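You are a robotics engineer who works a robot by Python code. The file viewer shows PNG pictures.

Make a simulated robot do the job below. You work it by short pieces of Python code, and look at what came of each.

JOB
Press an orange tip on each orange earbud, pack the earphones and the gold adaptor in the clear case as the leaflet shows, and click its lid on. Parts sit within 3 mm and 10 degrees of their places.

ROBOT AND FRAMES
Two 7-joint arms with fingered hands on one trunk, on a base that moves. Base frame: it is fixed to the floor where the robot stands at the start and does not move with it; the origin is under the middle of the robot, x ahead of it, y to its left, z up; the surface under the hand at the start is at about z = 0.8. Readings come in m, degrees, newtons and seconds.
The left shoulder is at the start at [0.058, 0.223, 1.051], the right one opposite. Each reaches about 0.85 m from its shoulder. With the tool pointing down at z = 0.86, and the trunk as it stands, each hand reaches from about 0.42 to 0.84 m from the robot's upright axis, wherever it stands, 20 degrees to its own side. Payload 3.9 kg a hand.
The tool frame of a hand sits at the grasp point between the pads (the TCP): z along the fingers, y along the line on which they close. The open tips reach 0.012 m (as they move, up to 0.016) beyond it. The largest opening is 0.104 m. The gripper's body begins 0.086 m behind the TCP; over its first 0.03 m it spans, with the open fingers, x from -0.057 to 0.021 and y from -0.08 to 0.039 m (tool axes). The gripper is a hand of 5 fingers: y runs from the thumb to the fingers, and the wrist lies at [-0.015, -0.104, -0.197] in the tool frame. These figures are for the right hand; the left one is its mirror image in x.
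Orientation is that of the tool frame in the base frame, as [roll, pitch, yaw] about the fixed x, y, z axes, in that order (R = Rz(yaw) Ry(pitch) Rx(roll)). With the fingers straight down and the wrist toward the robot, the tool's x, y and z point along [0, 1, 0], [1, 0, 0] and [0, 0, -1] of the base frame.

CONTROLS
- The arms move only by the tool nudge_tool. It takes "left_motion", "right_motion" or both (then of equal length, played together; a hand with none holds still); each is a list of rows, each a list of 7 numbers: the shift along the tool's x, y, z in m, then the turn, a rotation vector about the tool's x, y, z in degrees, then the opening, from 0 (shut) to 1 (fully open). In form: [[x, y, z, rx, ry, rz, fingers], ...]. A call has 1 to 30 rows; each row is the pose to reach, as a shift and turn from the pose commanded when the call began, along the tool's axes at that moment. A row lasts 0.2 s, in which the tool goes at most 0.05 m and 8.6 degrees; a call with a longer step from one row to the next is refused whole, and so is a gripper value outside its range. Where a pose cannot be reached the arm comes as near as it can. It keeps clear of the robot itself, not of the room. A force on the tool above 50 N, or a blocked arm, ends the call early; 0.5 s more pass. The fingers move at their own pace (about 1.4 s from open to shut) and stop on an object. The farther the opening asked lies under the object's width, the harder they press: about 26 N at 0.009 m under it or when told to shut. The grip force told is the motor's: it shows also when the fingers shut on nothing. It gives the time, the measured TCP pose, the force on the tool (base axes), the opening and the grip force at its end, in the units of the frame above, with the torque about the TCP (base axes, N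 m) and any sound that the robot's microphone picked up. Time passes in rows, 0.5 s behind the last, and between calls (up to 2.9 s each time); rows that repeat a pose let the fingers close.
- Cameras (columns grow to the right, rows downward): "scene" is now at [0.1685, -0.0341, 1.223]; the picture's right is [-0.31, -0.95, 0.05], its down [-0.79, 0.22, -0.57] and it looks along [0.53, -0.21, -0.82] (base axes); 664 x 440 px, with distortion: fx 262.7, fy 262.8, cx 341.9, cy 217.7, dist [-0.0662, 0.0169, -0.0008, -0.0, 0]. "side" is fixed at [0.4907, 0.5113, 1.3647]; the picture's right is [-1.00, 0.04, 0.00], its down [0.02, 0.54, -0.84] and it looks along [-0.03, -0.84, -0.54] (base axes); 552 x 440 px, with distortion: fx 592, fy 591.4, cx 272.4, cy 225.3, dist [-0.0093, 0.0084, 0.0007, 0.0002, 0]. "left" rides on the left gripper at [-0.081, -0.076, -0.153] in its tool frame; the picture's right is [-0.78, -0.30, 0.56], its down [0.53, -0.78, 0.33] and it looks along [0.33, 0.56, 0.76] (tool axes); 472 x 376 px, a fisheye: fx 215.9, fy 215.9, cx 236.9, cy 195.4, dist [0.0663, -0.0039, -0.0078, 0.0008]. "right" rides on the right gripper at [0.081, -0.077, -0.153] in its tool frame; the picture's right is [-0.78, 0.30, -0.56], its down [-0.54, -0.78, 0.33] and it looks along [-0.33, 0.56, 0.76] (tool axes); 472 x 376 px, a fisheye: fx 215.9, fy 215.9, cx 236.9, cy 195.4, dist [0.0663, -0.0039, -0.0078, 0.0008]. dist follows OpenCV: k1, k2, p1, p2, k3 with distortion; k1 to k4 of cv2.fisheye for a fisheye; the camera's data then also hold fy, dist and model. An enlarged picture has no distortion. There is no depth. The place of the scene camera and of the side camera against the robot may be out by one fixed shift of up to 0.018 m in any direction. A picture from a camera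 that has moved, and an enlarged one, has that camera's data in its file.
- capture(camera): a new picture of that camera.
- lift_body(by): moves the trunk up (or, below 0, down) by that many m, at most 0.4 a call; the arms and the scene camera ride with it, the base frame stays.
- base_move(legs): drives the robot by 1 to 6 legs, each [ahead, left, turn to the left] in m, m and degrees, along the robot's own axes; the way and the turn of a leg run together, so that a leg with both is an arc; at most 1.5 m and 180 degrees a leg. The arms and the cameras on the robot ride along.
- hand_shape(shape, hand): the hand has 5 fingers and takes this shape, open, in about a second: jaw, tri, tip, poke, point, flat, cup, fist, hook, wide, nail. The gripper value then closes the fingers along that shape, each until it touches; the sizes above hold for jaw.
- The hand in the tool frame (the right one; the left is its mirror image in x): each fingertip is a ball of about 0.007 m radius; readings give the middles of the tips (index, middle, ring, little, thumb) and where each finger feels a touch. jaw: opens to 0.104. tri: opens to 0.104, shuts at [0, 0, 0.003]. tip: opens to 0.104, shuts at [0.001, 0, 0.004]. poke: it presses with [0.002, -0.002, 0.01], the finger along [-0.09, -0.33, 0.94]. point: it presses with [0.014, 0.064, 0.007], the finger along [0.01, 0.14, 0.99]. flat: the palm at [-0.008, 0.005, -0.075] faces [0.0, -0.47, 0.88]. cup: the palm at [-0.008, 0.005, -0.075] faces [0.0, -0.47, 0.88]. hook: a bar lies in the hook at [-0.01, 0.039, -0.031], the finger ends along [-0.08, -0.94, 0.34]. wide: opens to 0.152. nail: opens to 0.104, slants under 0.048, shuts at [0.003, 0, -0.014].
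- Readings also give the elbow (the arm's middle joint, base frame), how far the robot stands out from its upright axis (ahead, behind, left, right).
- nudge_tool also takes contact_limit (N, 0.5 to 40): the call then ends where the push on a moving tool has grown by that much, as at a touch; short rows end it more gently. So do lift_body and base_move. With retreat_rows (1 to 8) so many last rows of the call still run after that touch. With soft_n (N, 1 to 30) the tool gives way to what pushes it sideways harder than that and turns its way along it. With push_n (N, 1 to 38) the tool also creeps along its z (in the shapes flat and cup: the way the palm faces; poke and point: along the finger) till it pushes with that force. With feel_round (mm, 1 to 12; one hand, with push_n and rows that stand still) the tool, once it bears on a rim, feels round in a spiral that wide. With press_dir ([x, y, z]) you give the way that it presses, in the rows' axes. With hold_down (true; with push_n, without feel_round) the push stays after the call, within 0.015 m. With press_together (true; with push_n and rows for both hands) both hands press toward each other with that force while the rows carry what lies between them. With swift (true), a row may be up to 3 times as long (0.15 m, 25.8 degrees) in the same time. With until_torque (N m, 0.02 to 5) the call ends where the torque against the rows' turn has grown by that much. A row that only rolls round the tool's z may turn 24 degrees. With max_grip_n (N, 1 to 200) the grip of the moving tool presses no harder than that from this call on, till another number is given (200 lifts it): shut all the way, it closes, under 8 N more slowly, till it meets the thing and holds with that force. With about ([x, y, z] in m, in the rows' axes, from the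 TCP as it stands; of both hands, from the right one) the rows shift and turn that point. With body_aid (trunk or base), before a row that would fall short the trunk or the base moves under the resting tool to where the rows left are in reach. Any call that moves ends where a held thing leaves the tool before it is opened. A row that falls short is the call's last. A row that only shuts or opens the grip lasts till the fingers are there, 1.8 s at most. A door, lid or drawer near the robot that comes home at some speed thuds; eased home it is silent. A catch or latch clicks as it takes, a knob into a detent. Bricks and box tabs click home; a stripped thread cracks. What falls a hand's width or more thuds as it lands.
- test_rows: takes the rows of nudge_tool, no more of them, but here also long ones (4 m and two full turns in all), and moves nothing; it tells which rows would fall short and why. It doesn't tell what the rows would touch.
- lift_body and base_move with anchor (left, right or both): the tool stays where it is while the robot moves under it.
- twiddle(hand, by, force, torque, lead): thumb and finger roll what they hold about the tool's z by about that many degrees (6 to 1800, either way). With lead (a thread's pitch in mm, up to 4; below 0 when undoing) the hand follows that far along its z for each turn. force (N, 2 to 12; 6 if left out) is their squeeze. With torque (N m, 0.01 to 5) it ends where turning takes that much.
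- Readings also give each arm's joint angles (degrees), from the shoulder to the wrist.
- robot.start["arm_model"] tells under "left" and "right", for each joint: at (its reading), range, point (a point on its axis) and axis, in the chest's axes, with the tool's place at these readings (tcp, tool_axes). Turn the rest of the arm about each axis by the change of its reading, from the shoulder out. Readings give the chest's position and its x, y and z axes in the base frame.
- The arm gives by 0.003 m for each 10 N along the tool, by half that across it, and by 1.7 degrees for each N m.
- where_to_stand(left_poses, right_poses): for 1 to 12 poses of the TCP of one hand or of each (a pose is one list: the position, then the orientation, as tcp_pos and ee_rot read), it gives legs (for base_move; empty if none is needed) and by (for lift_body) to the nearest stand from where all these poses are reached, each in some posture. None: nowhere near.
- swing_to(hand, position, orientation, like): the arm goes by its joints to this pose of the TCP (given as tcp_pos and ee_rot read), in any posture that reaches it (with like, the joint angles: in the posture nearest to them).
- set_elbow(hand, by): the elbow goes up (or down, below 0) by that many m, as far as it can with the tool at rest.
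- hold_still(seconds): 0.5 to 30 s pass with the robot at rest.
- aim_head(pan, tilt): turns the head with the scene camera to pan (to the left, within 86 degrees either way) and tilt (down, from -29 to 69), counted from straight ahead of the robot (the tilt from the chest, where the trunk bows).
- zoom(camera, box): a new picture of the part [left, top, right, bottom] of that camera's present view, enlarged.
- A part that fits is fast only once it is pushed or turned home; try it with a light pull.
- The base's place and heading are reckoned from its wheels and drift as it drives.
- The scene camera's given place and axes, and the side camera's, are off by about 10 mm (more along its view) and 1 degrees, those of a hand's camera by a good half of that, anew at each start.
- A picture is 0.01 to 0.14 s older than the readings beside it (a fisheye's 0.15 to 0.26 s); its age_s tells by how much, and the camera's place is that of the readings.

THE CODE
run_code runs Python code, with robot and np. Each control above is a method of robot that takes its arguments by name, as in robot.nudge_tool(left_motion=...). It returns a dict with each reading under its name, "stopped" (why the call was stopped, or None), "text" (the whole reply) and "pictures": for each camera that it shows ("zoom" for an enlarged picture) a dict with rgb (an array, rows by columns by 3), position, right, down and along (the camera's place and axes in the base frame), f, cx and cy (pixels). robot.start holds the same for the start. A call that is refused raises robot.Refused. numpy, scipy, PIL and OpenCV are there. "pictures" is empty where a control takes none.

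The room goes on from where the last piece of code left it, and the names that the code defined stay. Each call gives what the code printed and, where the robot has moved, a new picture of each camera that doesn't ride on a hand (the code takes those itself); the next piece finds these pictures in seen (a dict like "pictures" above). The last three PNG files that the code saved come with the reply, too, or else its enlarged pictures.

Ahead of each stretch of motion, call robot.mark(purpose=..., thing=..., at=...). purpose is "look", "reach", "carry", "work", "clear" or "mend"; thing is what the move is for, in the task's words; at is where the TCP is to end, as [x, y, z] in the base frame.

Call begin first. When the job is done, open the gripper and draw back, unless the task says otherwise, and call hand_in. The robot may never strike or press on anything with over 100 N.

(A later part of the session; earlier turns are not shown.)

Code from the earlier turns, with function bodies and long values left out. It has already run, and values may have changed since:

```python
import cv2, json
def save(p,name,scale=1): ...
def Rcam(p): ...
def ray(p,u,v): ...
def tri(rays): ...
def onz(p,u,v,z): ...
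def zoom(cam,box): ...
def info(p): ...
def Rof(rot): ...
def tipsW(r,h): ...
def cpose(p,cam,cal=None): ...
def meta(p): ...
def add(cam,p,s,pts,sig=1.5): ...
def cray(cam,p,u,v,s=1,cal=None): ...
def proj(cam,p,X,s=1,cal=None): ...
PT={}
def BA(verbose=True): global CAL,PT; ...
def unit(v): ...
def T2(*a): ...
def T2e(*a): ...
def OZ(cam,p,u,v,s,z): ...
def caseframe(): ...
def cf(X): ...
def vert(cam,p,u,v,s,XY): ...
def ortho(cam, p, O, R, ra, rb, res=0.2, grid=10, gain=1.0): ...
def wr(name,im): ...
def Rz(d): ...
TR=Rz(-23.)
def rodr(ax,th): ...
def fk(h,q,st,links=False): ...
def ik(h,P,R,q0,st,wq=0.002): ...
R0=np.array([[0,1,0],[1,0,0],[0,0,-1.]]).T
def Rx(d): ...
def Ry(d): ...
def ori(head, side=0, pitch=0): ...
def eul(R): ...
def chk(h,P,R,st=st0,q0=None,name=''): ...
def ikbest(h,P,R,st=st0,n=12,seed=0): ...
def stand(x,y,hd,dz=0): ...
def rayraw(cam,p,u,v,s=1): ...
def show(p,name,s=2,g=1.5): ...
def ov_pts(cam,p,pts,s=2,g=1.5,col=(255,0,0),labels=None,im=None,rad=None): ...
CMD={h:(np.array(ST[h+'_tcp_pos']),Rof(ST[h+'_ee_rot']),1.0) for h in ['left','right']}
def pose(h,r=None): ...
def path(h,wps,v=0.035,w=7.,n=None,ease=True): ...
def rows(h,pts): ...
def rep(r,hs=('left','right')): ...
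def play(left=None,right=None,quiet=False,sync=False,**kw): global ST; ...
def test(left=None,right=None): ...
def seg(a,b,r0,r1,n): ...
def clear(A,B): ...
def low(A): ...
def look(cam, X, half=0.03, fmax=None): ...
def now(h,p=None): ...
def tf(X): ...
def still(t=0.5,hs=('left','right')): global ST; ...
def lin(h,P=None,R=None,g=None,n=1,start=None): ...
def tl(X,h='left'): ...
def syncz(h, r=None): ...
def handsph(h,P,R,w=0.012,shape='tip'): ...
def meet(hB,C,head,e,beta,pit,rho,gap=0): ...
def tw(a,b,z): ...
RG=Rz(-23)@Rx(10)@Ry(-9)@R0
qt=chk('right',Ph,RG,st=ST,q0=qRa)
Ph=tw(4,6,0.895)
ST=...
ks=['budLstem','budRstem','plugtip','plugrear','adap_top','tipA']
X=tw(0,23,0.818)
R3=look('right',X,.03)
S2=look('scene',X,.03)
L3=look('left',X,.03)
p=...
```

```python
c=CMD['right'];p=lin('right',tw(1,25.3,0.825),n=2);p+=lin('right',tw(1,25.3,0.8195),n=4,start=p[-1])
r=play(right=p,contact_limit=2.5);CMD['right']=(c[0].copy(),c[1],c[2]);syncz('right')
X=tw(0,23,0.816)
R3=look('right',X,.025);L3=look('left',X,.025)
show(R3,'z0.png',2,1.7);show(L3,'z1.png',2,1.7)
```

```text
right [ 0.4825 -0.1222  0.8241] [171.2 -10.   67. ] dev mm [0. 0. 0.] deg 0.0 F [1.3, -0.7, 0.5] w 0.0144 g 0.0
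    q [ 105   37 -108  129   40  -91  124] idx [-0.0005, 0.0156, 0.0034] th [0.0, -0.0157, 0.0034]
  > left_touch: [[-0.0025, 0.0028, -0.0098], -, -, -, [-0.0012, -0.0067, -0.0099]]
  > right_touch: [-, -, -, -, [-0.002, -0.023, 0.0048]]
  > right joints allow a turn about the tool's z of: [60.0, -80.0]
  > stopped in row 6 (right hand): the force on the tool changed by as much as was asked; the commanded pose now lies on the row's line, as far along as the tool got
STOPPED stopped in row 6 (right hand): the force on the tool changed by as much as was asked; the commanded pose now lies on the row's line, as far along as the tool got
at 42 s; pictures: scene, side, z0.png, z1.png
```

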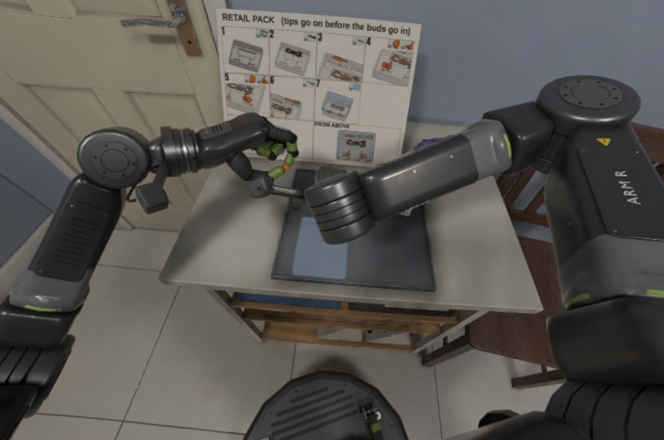

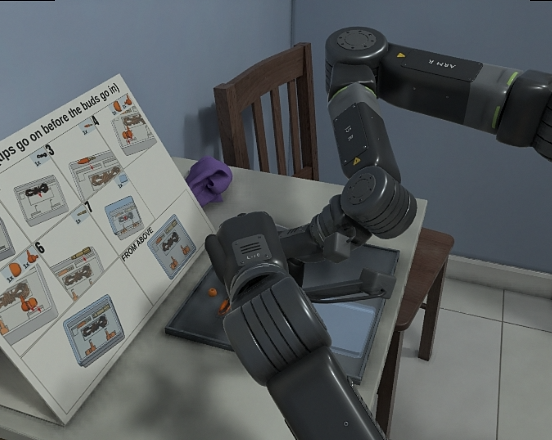

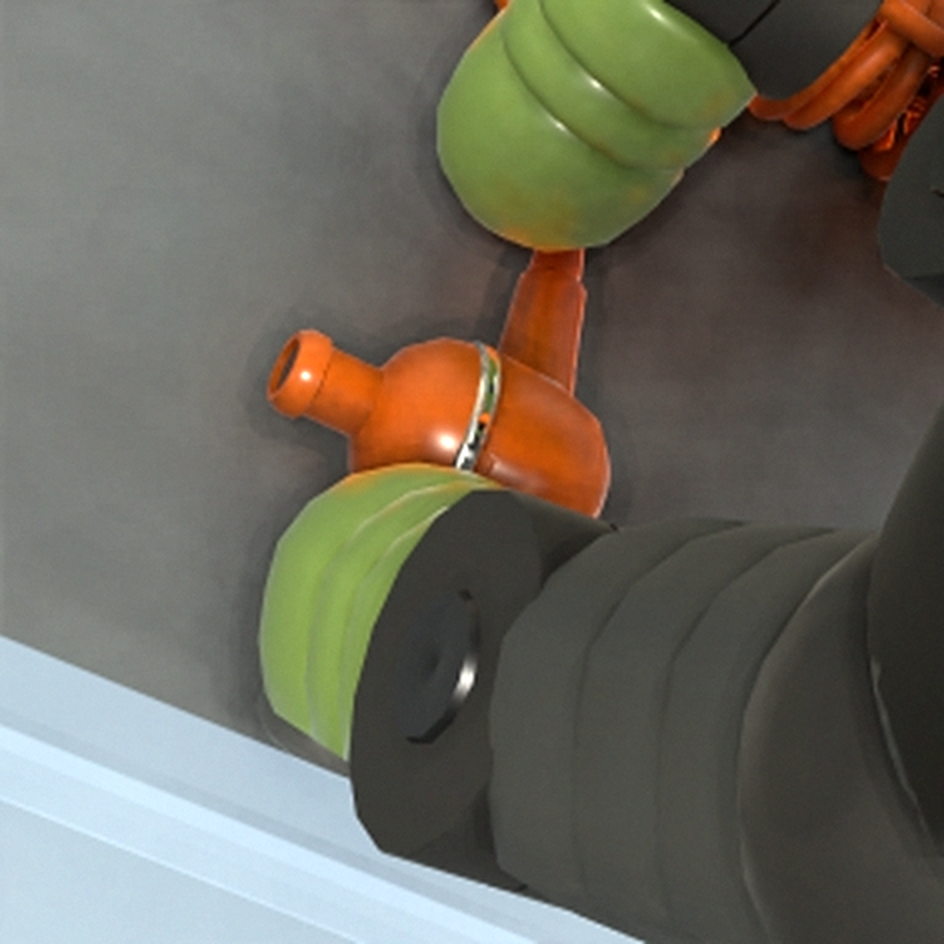

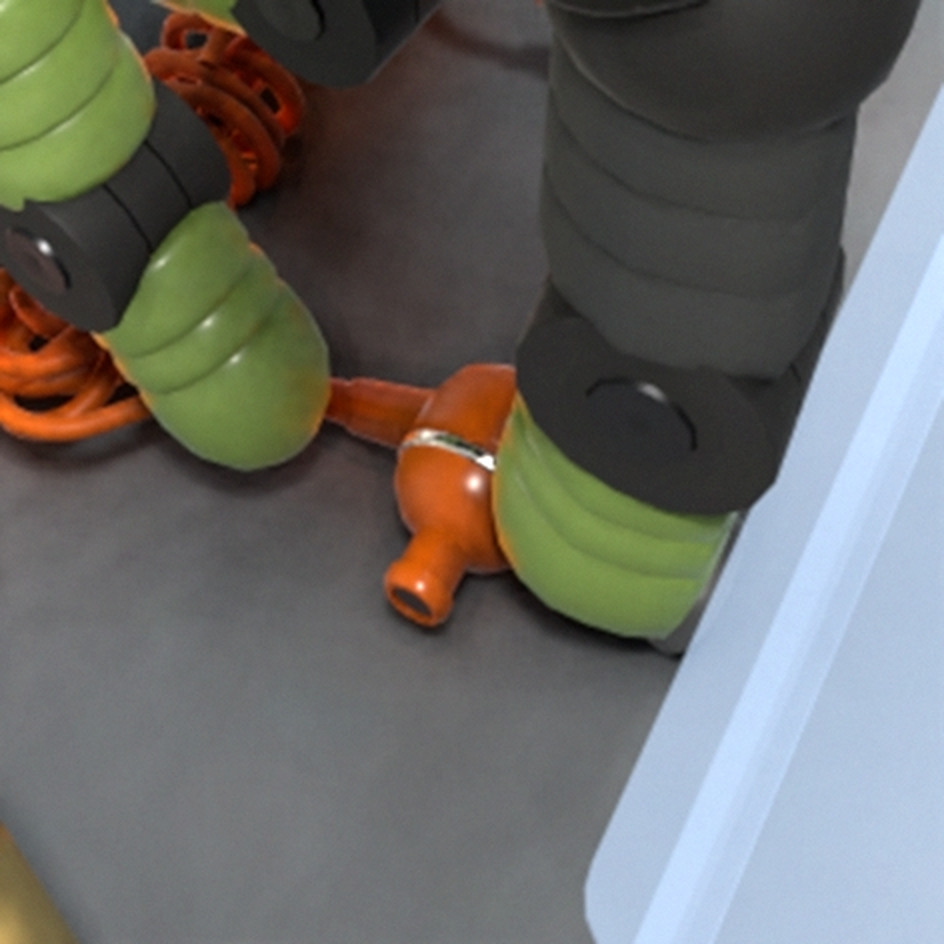

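```python
z0=CMD['right'][0][2]
p=lin('right',tw(2.3,25.0,z0),n=1);p+=lin('right',tw(2.3,25.0,z0-0.0045),n=4,start=p[-1])
r=play(right=p,contact_limit=3);CMD['right']=(tw(2.3,25,0),RG,.155);syncz('right')
R3=look('right',X,.025);L3=look('left',X,.025)
show(R3,'z0.png',2,1.7);show(L3,'z1.png',2,1.7);print(now('right',R3)[0])
```

```text
right [ 0.4846 -0.1214  0.8229] [171.2 -10.   67. ] dev mm [0. 0. 0.] deg 0.0 F [0.4, 0.4, 0.1] w 0.017 g 0.0
    q [ 105   37 -107  129   40  -91  124] idx [-0.0005, 0.0156, 0.0034] th [-0.0004, -0.017, 0.0027]
  > left_touch: [[-0.003, 0.0031, -0.0105], -, -, -, [-0.0011, -0.007, -0.0101]]
  > right joints allow a turn about the tool's z of: [60.0, -80.0]
  > stopped in row 3 (right hand): the force on the tool changed by as much as was asked; the commanded pose now lies on the row's line, as far along as the tool got
STOPPED stopped in row 3 (right hand): the force on the tool changed by as much as was asked; the commanded pose now lies on the row's line, as far along as the tool got
[ 0.4847 -0.1225  0.8235]
at 43 s; pictures: scene, side, z0.png, z1.png
```

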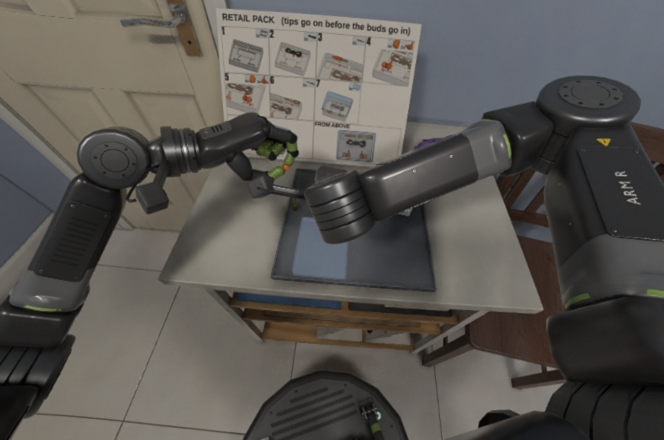

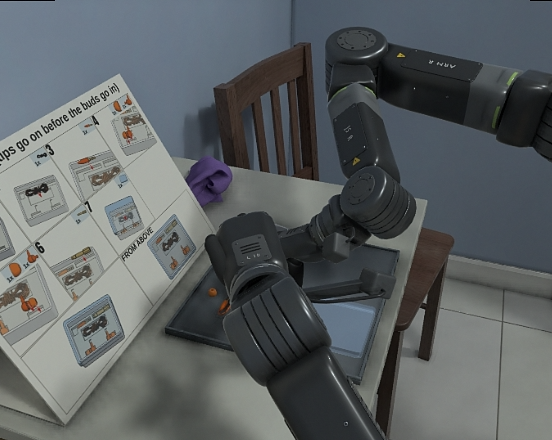

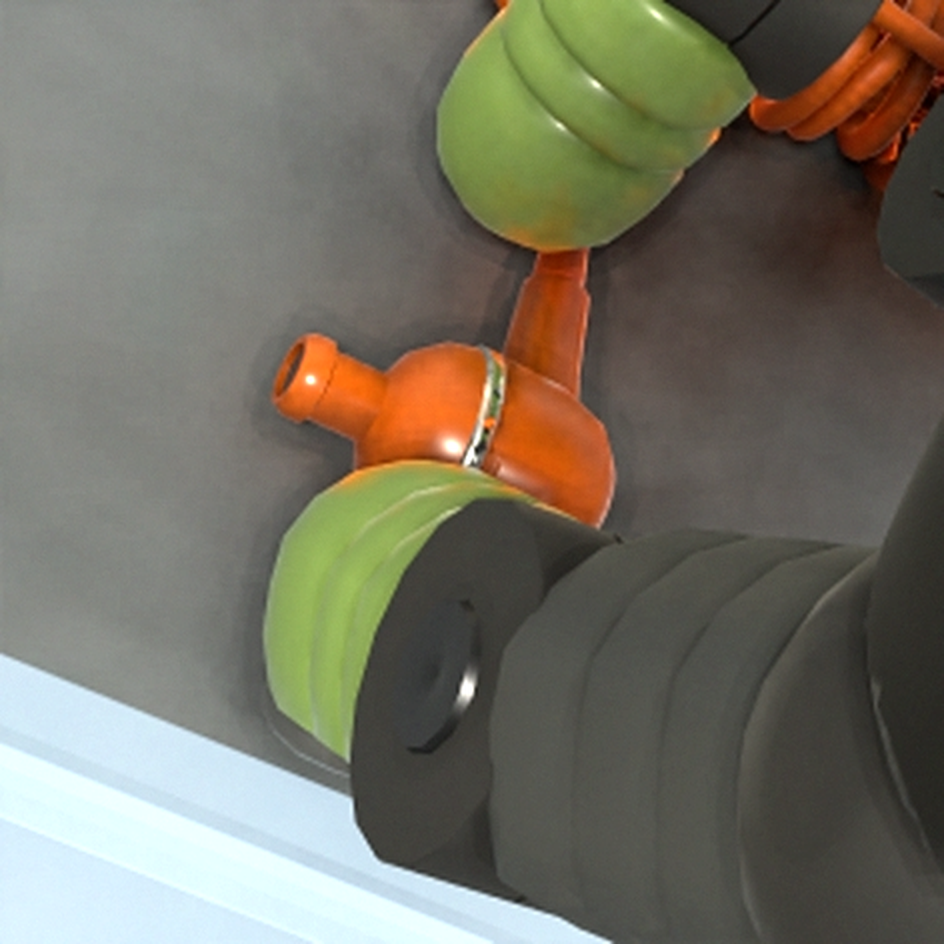

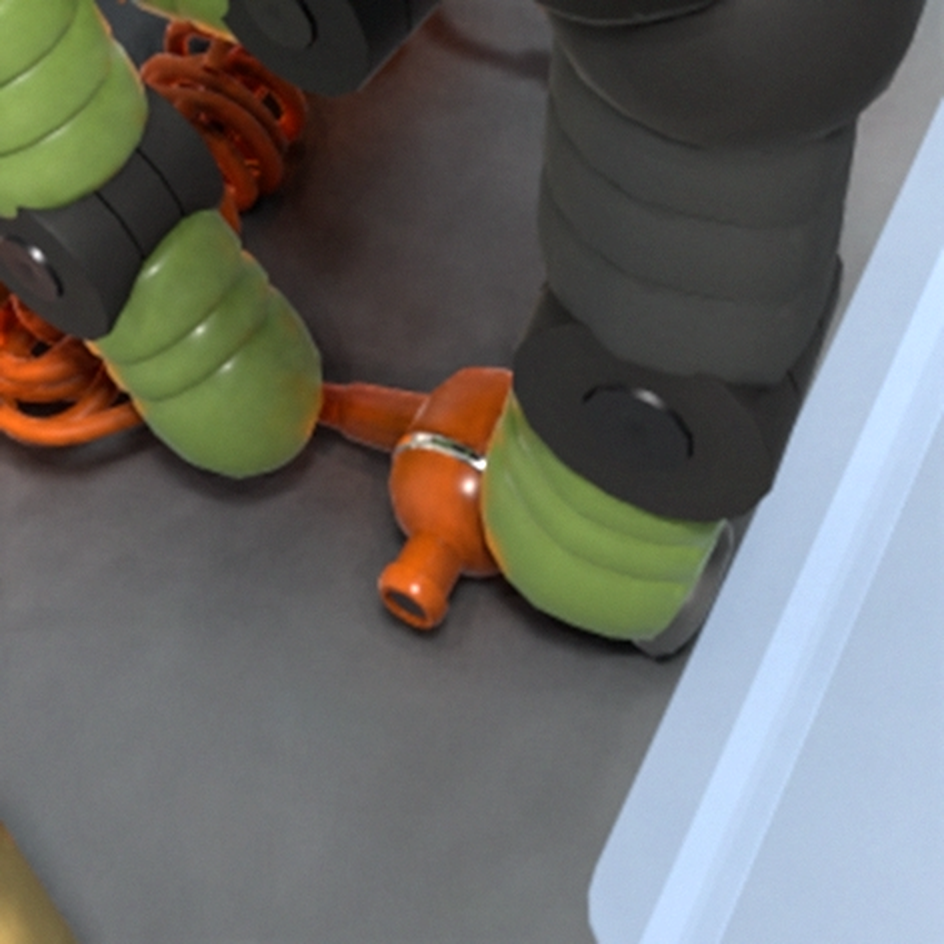

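```python
c=CMD['right'];RG2=Rz(-23)@Rx(10)@Ry(-3)@R0
piv=np.array([0,-0.023,0.011]);P2=c[0]+c[1]@piv-RG2@piv+TR@np.array([-0.0008,0,0]);print((P2-c[0])*1e3)
p=lin('right',P2,RG2,n=3);p+=lin('right',g=0.0,n=3,start=p[-1])
r=play(right=p,max_grip_n=6)
R3=look('right',X,.025);L3=look('left',X,.025)
show(R3,'z0.png',2,1.7);show(L3,'z1.png',2,1.7);print(now('right',R3)[0])
```

```text
[ 0.7036  0.1303 -2.2394]
right [ 0.4847 -0.1225  0.821 ] [176.9  -9.9  67. ] dev mm [-0.2  0.1  0.3] deg 0.1 F [0.5, 0.3, 1.6] w 0.0051 g 2.5
    q [ 106   39 -105  126   46  -86  119] idx [0.0007, 0.0087, 0.0043] th [0.0, -0.013, 0.0032]
  > left_mean force: [-0.01, -0.05, 0.07]
  > left_touch: [[-0.0027, 0.0022, -0.0103], -, -, -, [-0.0014, -0.0068, -0.0102]]
  > right_mean force: [-0.39, 0.44, 1.96]
  > right_touch: [[-0.001, 0.004, 0.0047], -, -, -, [0.0, -0.0059, 0.0035]]
  > right joints allow a turn about the tool's z of: [50.0, -70.0]
[ 0.4852 -0.1232  0.8205]
at 45 s; pictures: scene, side, z0.png, z1.png
```

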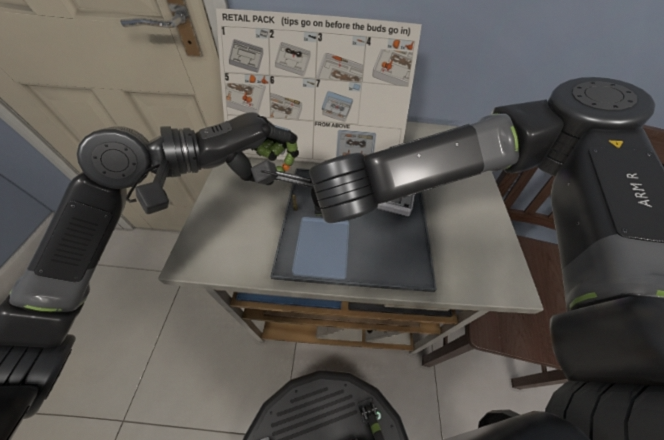

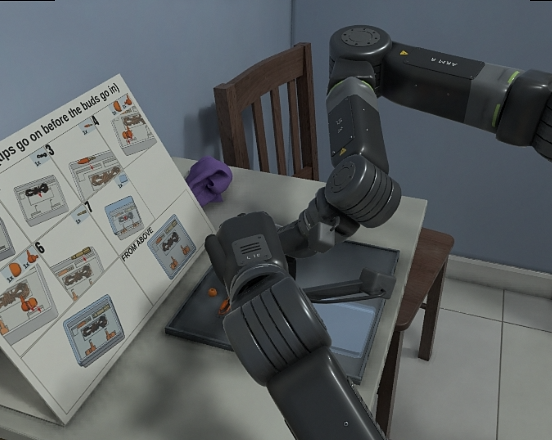

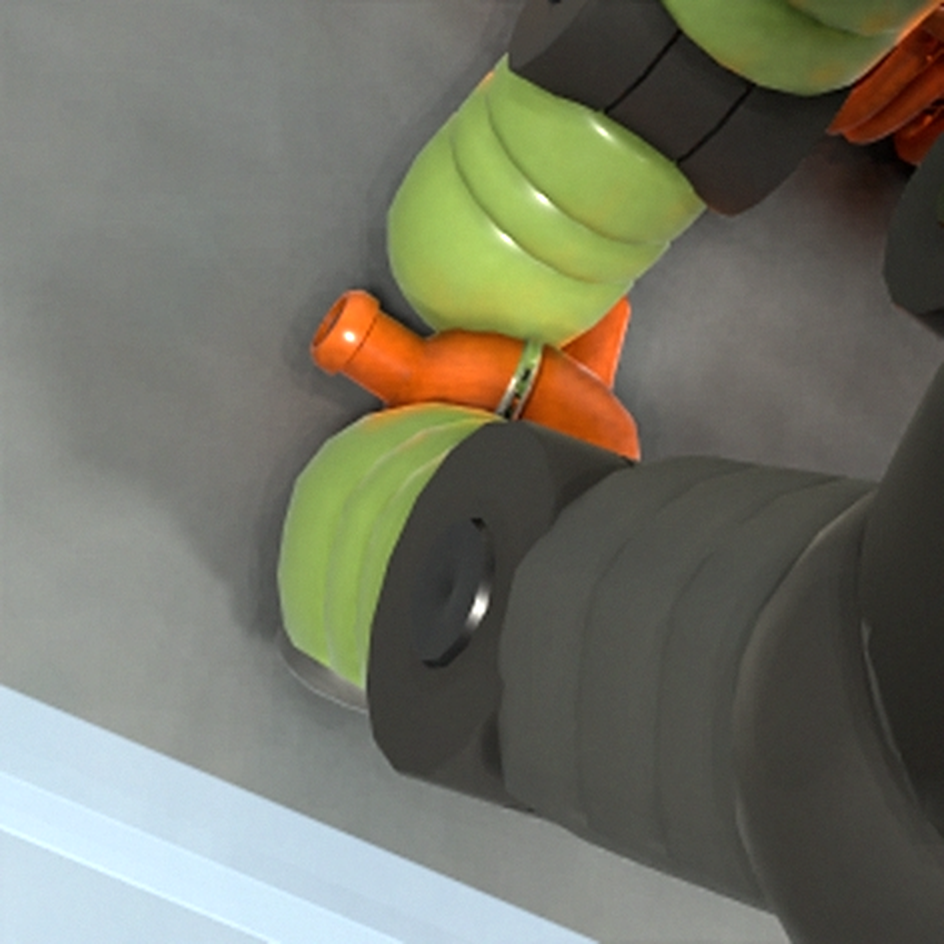

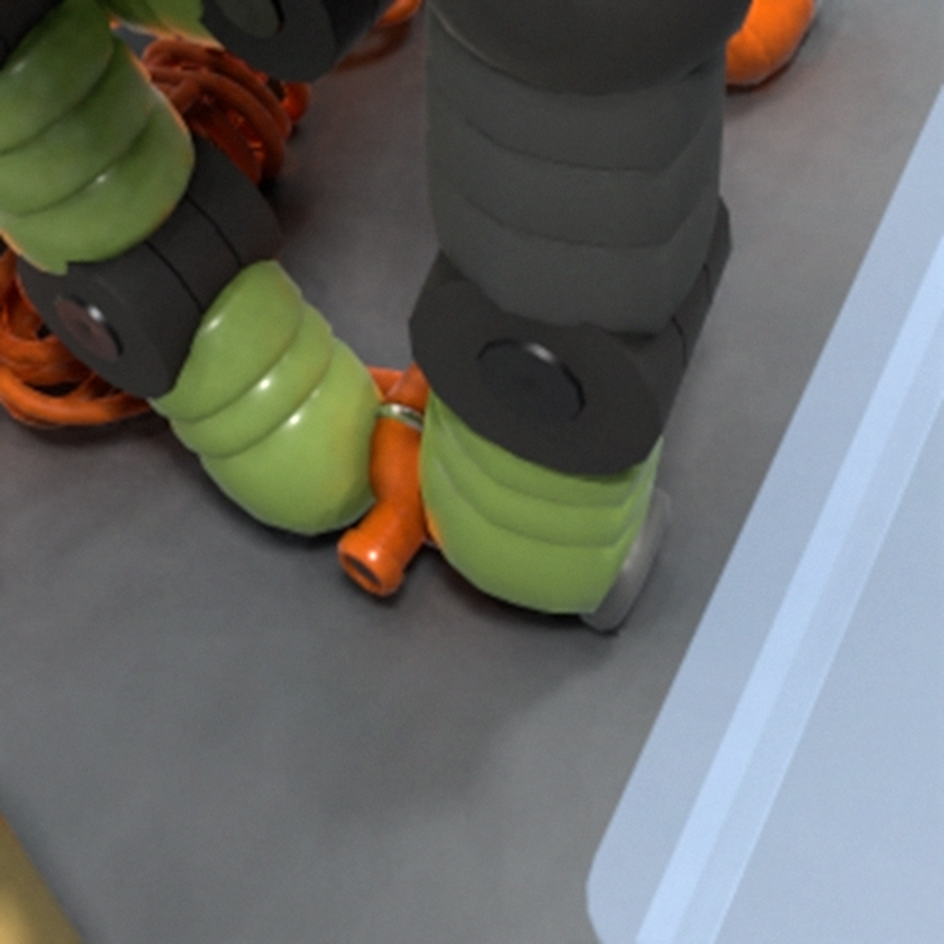

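```python
BPROF=np.array([(-6.8,0.1),(-6.5,2.4),(-5.7,4.2),(-4.3,5.5),(-2.5,5.95),(0,6),(3,6),(4.5,5.6),(6,4.3),(6.8,2.8),(7.2,2.1),(10.5,2.1),(10.6,2.45),(12,2.45),(12.3,2.1)])*1e-3
TPROF=np.array([(0,5.85),(1,6),(3,5.85),(5,5.4),(7,4.6),(8.5,3.7),(9.4,2.8)])*1e-3
def frame(u,s=None):
    u=unit(u);s=np.cross(u,[.3,.2,1]) if s is None else np.array(s,float);s=unit(s-u*(s@u));return np.array([u,s,np.cross(u,s)]).T
def revolve(C,F,prof,n=28):
    t=np.linspace(0,2*np.pi,n,endpoint=False)
    return np.array([[C+F@np.array([a,r*np.cos(x),r*np.sin(x)]) for x in t] for a,r in prof])
def hull_draw(im,cam,p,s,pts,col):
    uv=proj(cam,p,pts.reshape(-1,3),s);h=cv2.convexHull((uv*16).astype(np.int32));cv2.polylines(im,[h],True,col,1,cv2.LINE_AA,4)
def ring_draw(im,cam,p,s,pts,col): cv2.polylines(im,[(proj(cam,p,pts,s)*16).astype(np.int32)],True,col,1,cv2.LINE_AA,4)
def draw_bud(im,cam,p,s,C,u,sd,col=(0,255,255),tip=False):
    F=frame(u,sd);V=revolve(C,F,BPROF);hull_draw(im,cam,p,s,V[:10],col);ring_draw(im,cam,p,s,V[6],col)
    if not tip: hull_draw(im,cam,p,s,V[10:],col);ring_draw(im,cam,p,s,revolve(C,F,[(.0123,.0016)])[0],col)
    else: hull_draw(im,cam,p,s,revolve(C+F[:,0]*.0072,F,TPROF),col)
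    hull_draw(im,cam,p,s,revolve(C-F[:,0]*.002,frame(F[:,1],F[:,0]),[(.006,.0022),(.0135,.0018),(.018,.0013)]),col)
def draw_tip(im,cam,p,s,B,u,col=(0,255,0)):
    F=frame(u);V=revolve(B,F,TPROF);hull_draw(im,cam,p,s,V,col);ring_draw(im,cam,p,s,V[0],col);ring_draw(im,cam,p,s,revolve(B,F,[(.0094,.0019)])[0],col)
def base(cam,p,s=2,g=1.6): return ov_pts(cam,p,[],s,g)
N,e=T2e(('right',R3,333,325,2),('left',L3,362,572,2));print('nozzle end',tf(N),e)
N2,e=T2e(('right',R3,412,372,2),('left',L3,397,508,2));print('nozzle base',tf(N2),e)
I,e=T2e(('right',R3,508,238,2),('left',L3,296,440,2));print('index',tf(I),e)
Th,e=T2e(('right',R3,420,550,2),('left',L3,535,492,2));print('thumb',tf(Th),e)
print([tf(x) for x in tipsW(ST,'right')[[0,4]]])
ub=TR@unit([np.sin(np.radians(10)),np.cos(np.radians(10)),0]);Cb=N-ub*.0123;sb=TR@np.array([1,0,-.2]);print(tf(Cb))
for i,(c,p) in enumerate([('right',R3),('left',L3)]):
    im=base(c,p);draw_bud(im,c,p,2,Cb,ub,sb);wr(f'z{i}.png',im)
```

```text
nozzle end [ 7.2 30.9 -4.4] [0.11 0.11]
nozzle base [ 5.8 26.1 -2.6] [0.07 0.07]
index [16.6 23.  -2.6] [0.02 0.02]
thumb [-5.1 23.3 -0.7] [0.3 0.3]
[array([11.6, 26.7,  3.4]), array([-10.1,  26. ,   3.2])]
[ 5.1 18.7 -4.4]
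at 45 s; pictures: z0.png, z1.png
```

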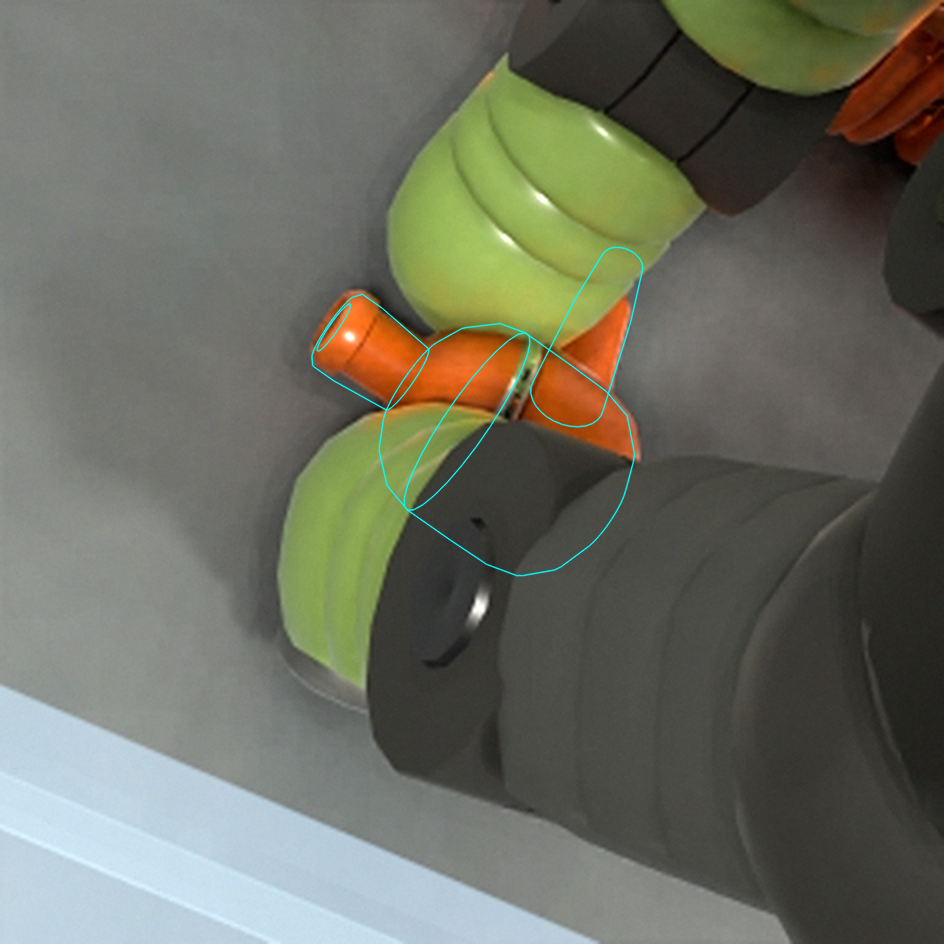

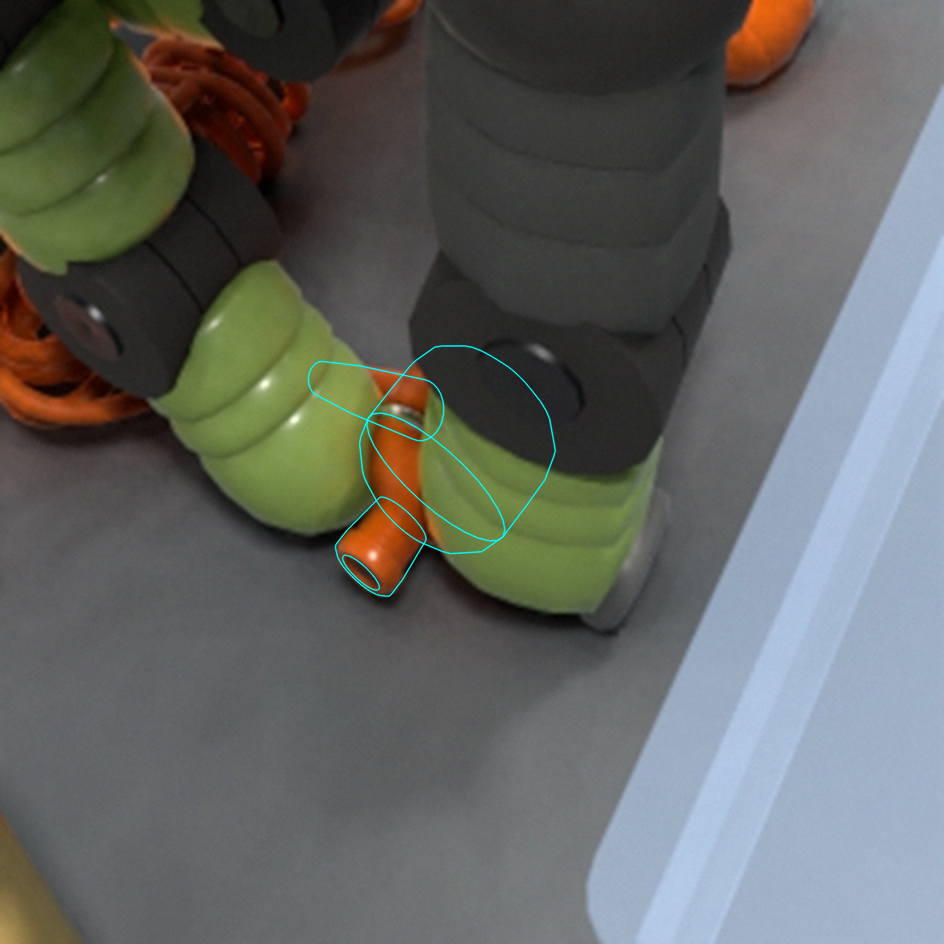

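```python
Ra=R3;La=L3
still(1.5,['right'])
R3=look('right',X,.025);L3=look('left',X,.025)
wr('z0.png',np.hstack([base('right',Ra,1.4),base('right',R3,1.4)]));wr('z1.png',np.hstack([base('left',La,1.4),base('left',L3,1.4)]))
```

```text
right [ 0.4845 -0.1224  0.8214] [176.9  -9.9  67.1] dev mm [-0.4  0.2  0.7] deg 0.2 F [0.5, -0.2, 0.8] w 0.0033 g 3.0
    q [ 106   39 -105  126   46  -86  119] idx [0.001, 0.0084, 0.005] th [0.0, -0.013, 0.0032]
  > left_mean force: [-0.03, -0.28, 0.16]
  > left_touch: [[-0.0031, 0.003, -0.0096], -, -, -, [-0.0011, -0.0072, -0.0102]]
  > right_mean force: [0.37, 0.2, 1.21]
  > right_touch: [[-0.0006, 0.0048, 0.0062], -, -, -, [-0.0015, -0.0065, 0.0043]]
at 47 s; pictures: scene, side, z0.png, z1.png
```

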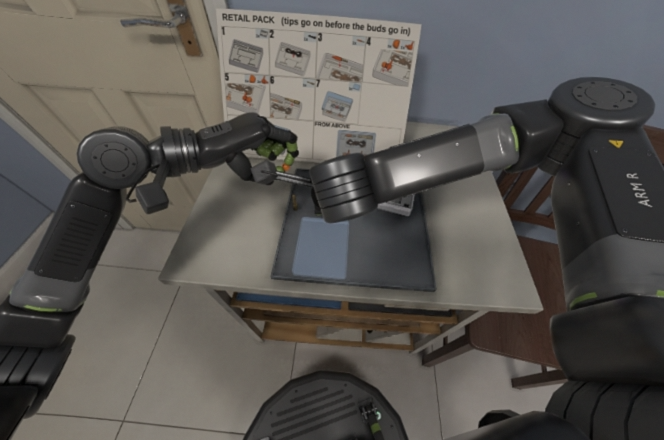

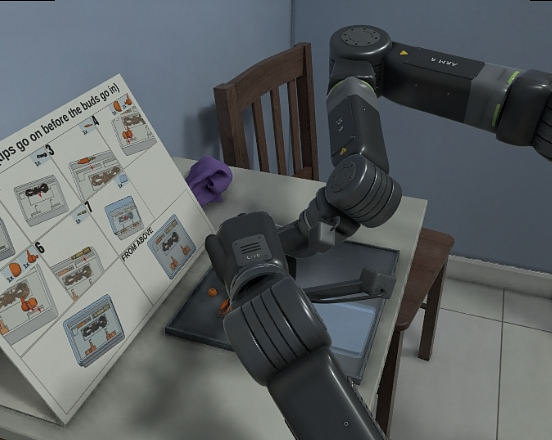

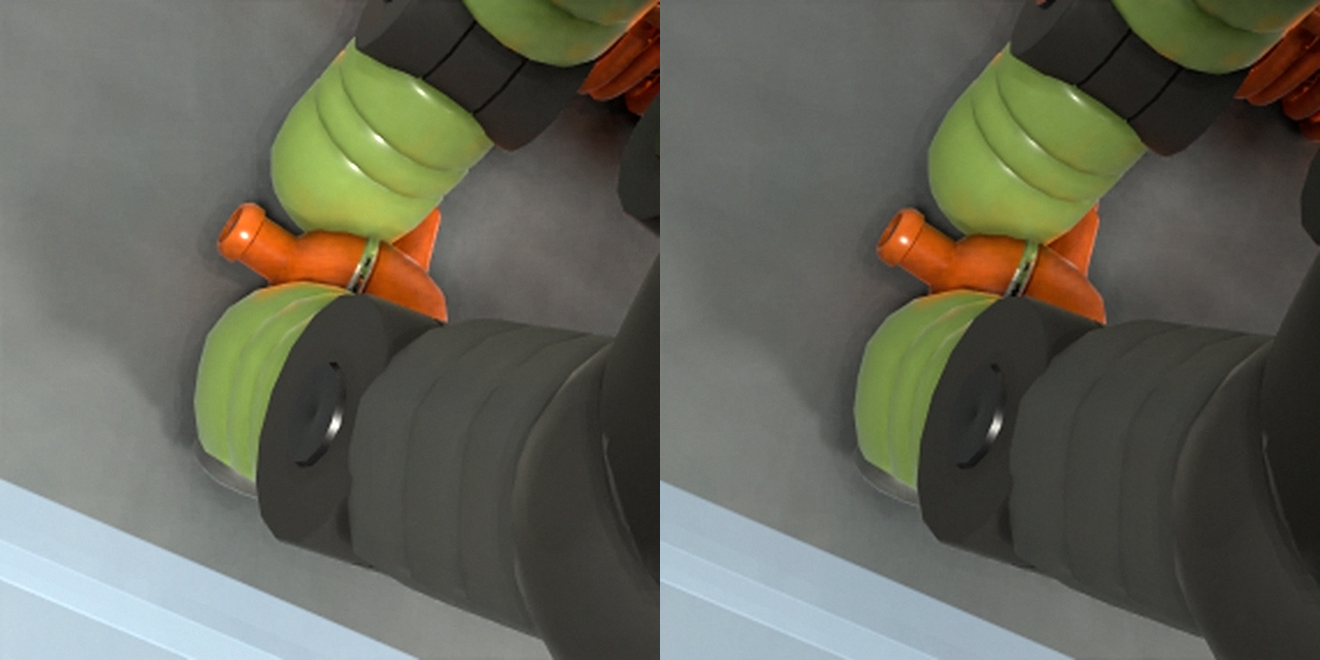

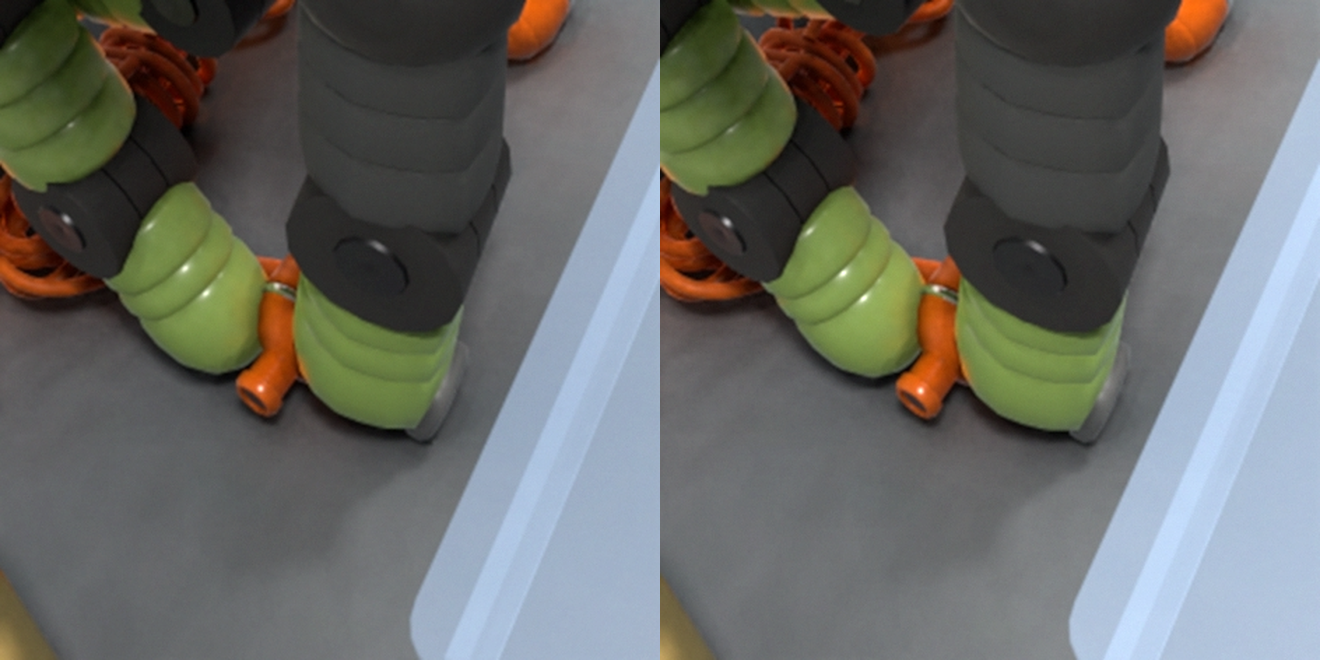

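```python
robot.mark(purpose='mend',thing='orange earbud (left one)',at=[float(x) for x in tw(0.5,23,0.822)])
c=CMD['right']
ubt=np.array([np.sin(np.radians(10)),np.cos(np.radians(10)),0]);sbt=np.array([ubt[1],-ubt[0],0])
# present index in commanded coordinates, bud centre from it
Icmd=c[0]+c[1]@np.array([0.0005,0.0087,0.0045]);Cc=Icmd+TR@np.array([-.0115,-.0043,0]);Cc[2]=0.8145;print(tf(Cc))
RG3=Rz(-31)@Rx(10)@Ry(-7)@R0
Iw=Cc+TR@(ubt*.0010+sbt*.0125);Pn=Iw-RG3@np.array([0,0.0128,0.004]);Pn[2]=0.8275;print(tf(Pn),tf(c[0]),'thumb',tf(Pn+RG3@np.array([0,-0.0142,0.0033])))
p=lin('right',g=0.11,n=2);p+=lin('right',c[0]+[0,0,.005],n=1,start=p[-1]);p+=lin('right',Pn,RG3,n=2,start=p[-1]);p+=[p[-1]]*2
r=play(right=p)
R3=look('right',X,.025);L3=look('left',X,.025)
show(R3,'z0.png',2,1.7);show(L3,'z1.png',2,1.7);print(now('right',R3)[0])
```

```text
[ 0.3 22.3  0.5]
[-0.3 22.5 13.5] [ 2.9 25.4  6.7] thumb [-13.8  25.3   8.6]
right [ 0.4825 -0.123   0.8282] [173.1 -10.2  59. ] dev mm [1.7 0.9 0.7] deg 0.2 F [0.6, 1.0, 1.2] w 0.0131 g 0.1
    q [ 105   35 -105  127   45  -97  129] idx [-0.0001, 0.0124, 0.0038] th [0.0004, -0.0144, 0.0026]
  > left_mean force: [-0.27, 0.47, -0.16]
  > left_touch: [[-0.0026, 0.0031, -0.01], -, -, -, [-0.0006, -0.0064, -0.0097]]
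  > right_mean force: [-0.15, -0.2, 0.17]
  > right joints allow a turn about the tool's z of: [50.0, -90.0]
[ 0.4813 -0.1251  0.8289]
at 49 s; pictures: scene, side, z0.png, z1.png
```

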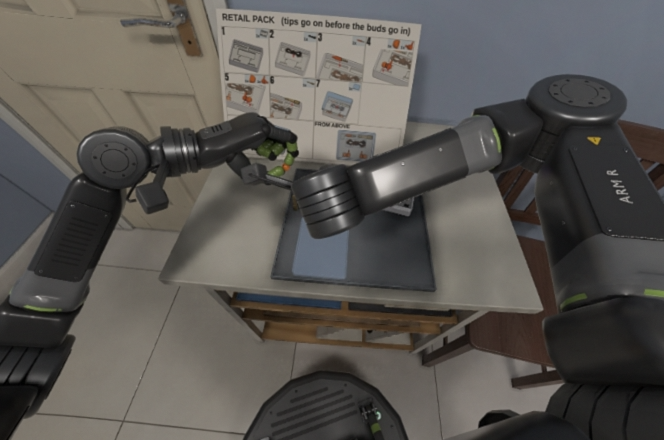

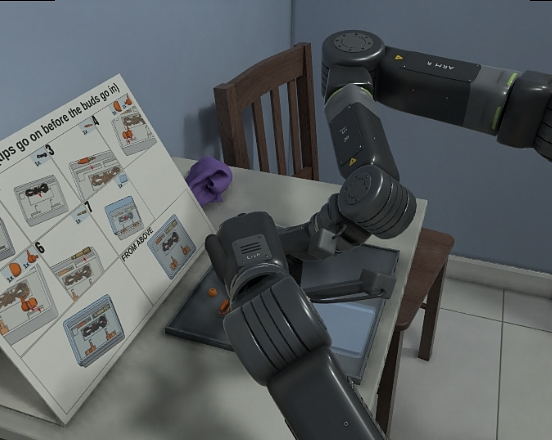

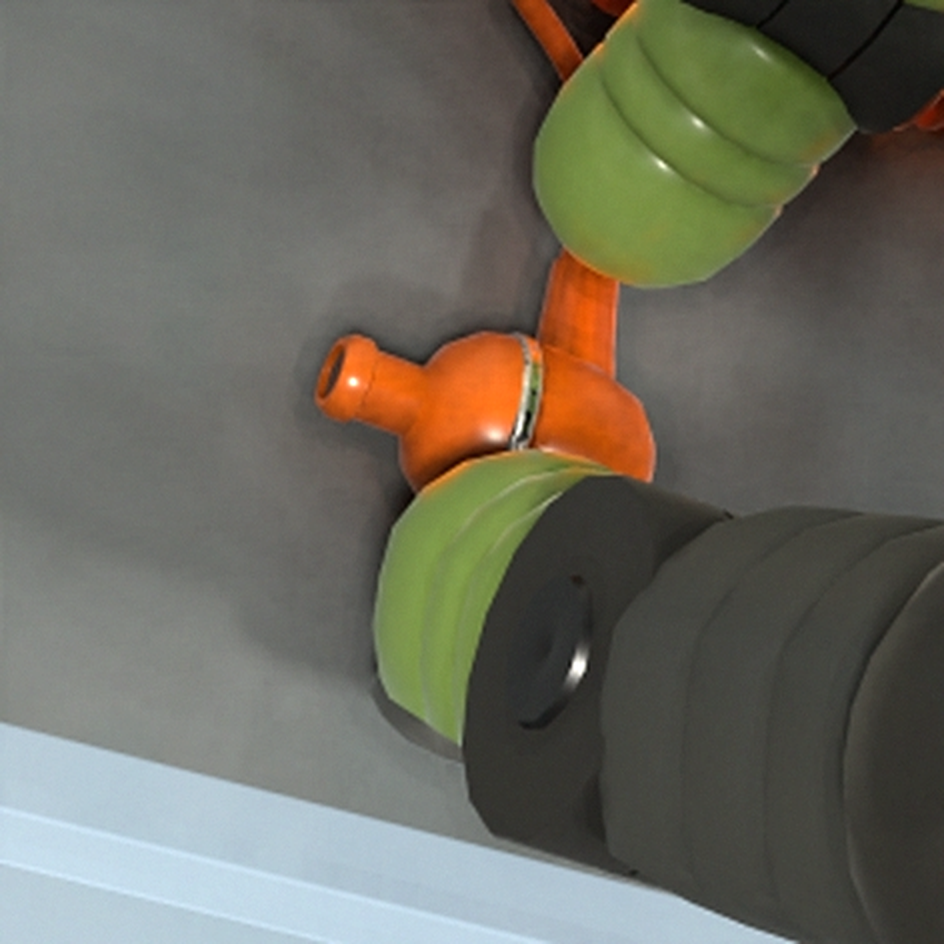

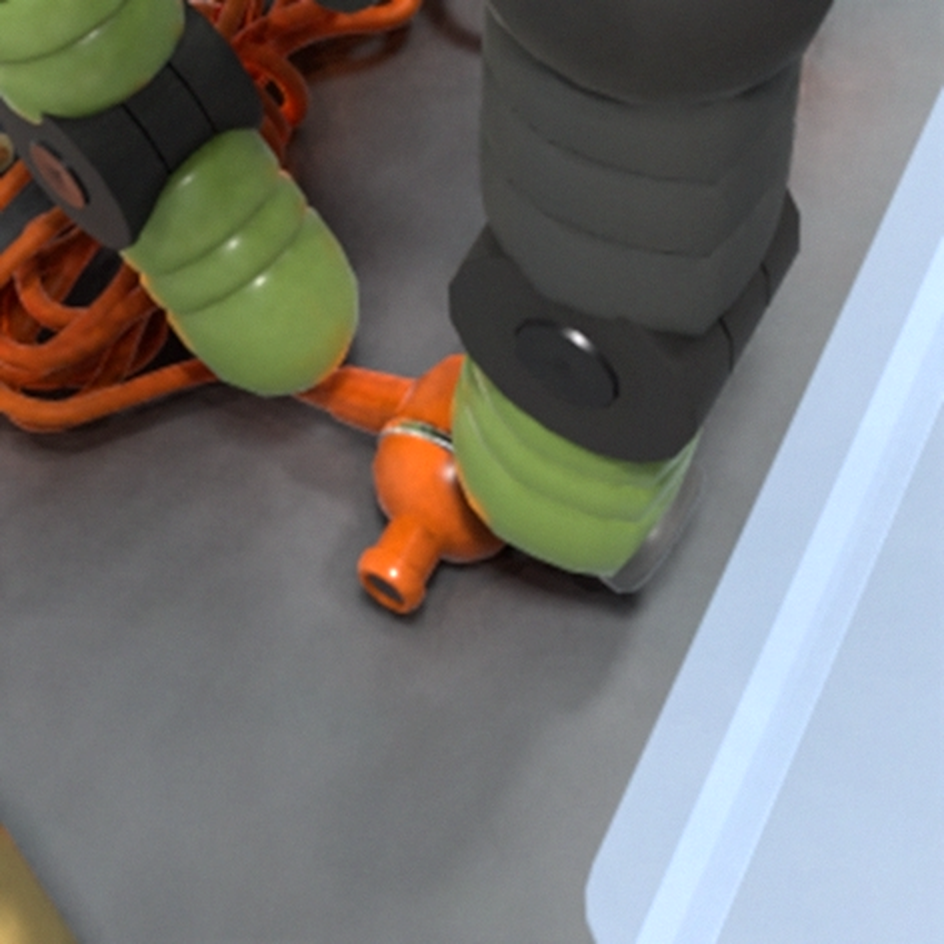

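```python
Pc,Rc=now('right',R3);zb=0.8145
N=OZ('right',R3,333,377,2,zb);print('nozzle',tf(N))
ring=OZ('right',R3,533,385,2,zb+0.0052);print('ring top',tf(ring),'stem',tf(OZ('right',R3,578,345,2,zb)),tf(OZ('right',R3,587,270,2,zb)))
ft=np.array([[0,0.0126,0.0039],[0.0002,-0.0143,0.003]]);F=Pc+ft@Rc.T;print([tf(x) for x in F])
print('seen index',tf(OZ('right',R3,652,170,2,F[0,2])),'thumb',tf(OZ('right',R3,517,595,2,F[1,2])))
ub=TR@unit([np.sin(np.radians(1)),np.cos(np.radians(1)),0]);Cb=N-ub*.0123;print(tf(Cb))
im=base('right',R3);draw_bud(im,'right',R3,2,Cb,ub,TR@np.array([1,0,0.]));wr('z0.png',ov_pts('right',R3,F,im=im))
```

```text
nozzle [ 3.  31.5  0.5]
ring top [ 3.4 21.7  5.7] stem [10.  16.8  0.5] [15.1 16.7  0.5]
[array([13.4, 20.3, 12.7]), array([-13. ,  24.6,  10.3])]
seen index [14.9 18.8 12.7] thumb [-11.6  23.3  10.3]
[ 2.8 19.2  0.5]
at 49 s; pictures: z0.png
```

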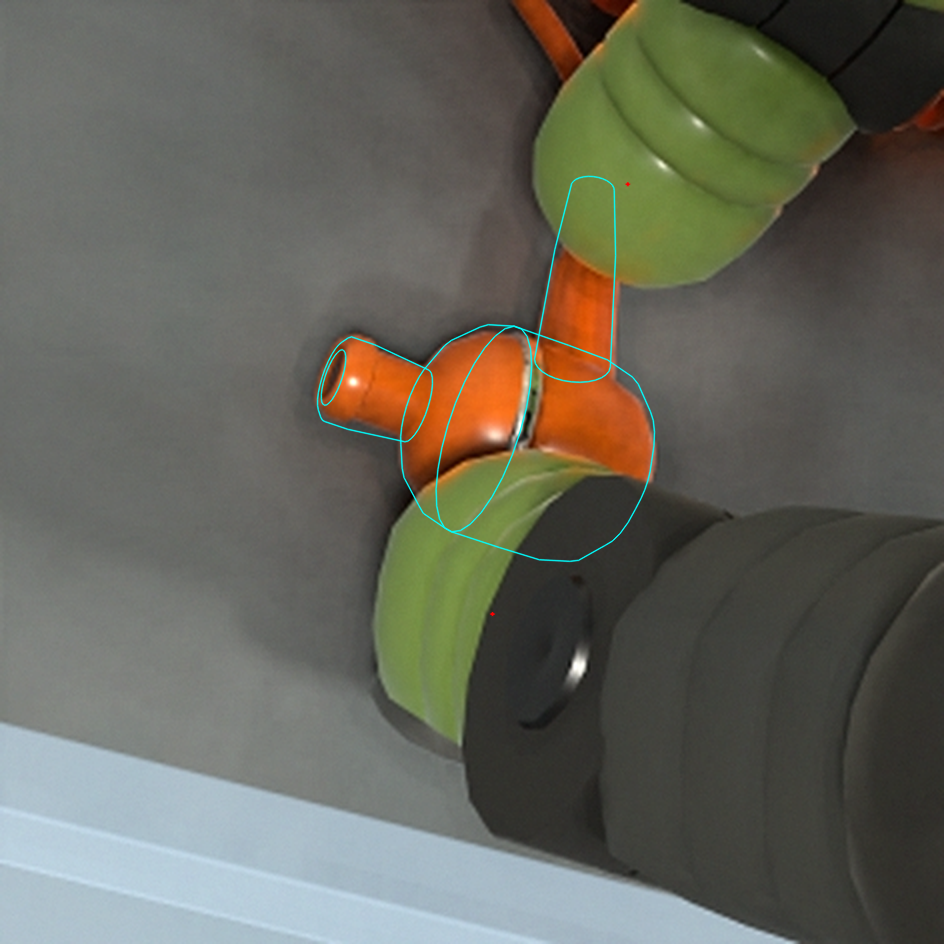

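```python
c=CMD['right'];RG4=Rz(-20.5)@Rx(10)@Ry(-7)@R0
mid=c[0]+c[1]@np.array([0,-0.0008,0.0035])+TR@np.array([0.0008,-0.0012,0]);Pn=mid-RG4@np.array([0,-0.0008,0.0035])
p=lin('right',Pn,RG4,n=2);p+=lin('right',[Pn[0],Pn[1],0.8205],n=5,start=p[-1])
r=play(right=p,contact_limit=3)
if r['stopped']: CMD['right']=(Pn.copy(),RG4,.11);syncz('right')
R3=look('right',X,.025);L3=look('left',X,.025)
wr('z0.png',np.hstack([base('right',R3,1.5),base('left',L3,1.5)]));print(now('right',R3)[0])
```

```text
right [ 0.4815 -0.1259  0.8219] [173.3 -10.1  69.2] dev mm [0. 0. 0.] deg 0.0 F [0.1, -0.1, 1.7] w 0.012 g 0.1
    q [ 106   40 -107  130   42  -88  121] idx [-0.0001, 0.0124, 0.0038] th [0.0004, -0.0144, 0.0026]
  > left_touch: [[-0.0029, 0.0031, -0.0104], -, -, -, [-0.0014, -0.0074, -0.0103]]
  > right_touch: [[-0.0029, 0.015, 0.0116], -, -, -, -]
  > right joints allow a turn about the tool's z of: [60.0, -80.0]
  > stopped in row 7 (right hand): the force on the tool changed by as much as was asked; the commanded pose now lies on the row's line, as far along as the tool got
STOPPED stopped in row 7 (right hand): the force on the tool changed by as much as was asked; the commanded pose now lies on the row's line, as far along as the tool got
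[ 0.4809 -0.126   0.8224]
at 51 s; pictures: scene, side, z0.png
```

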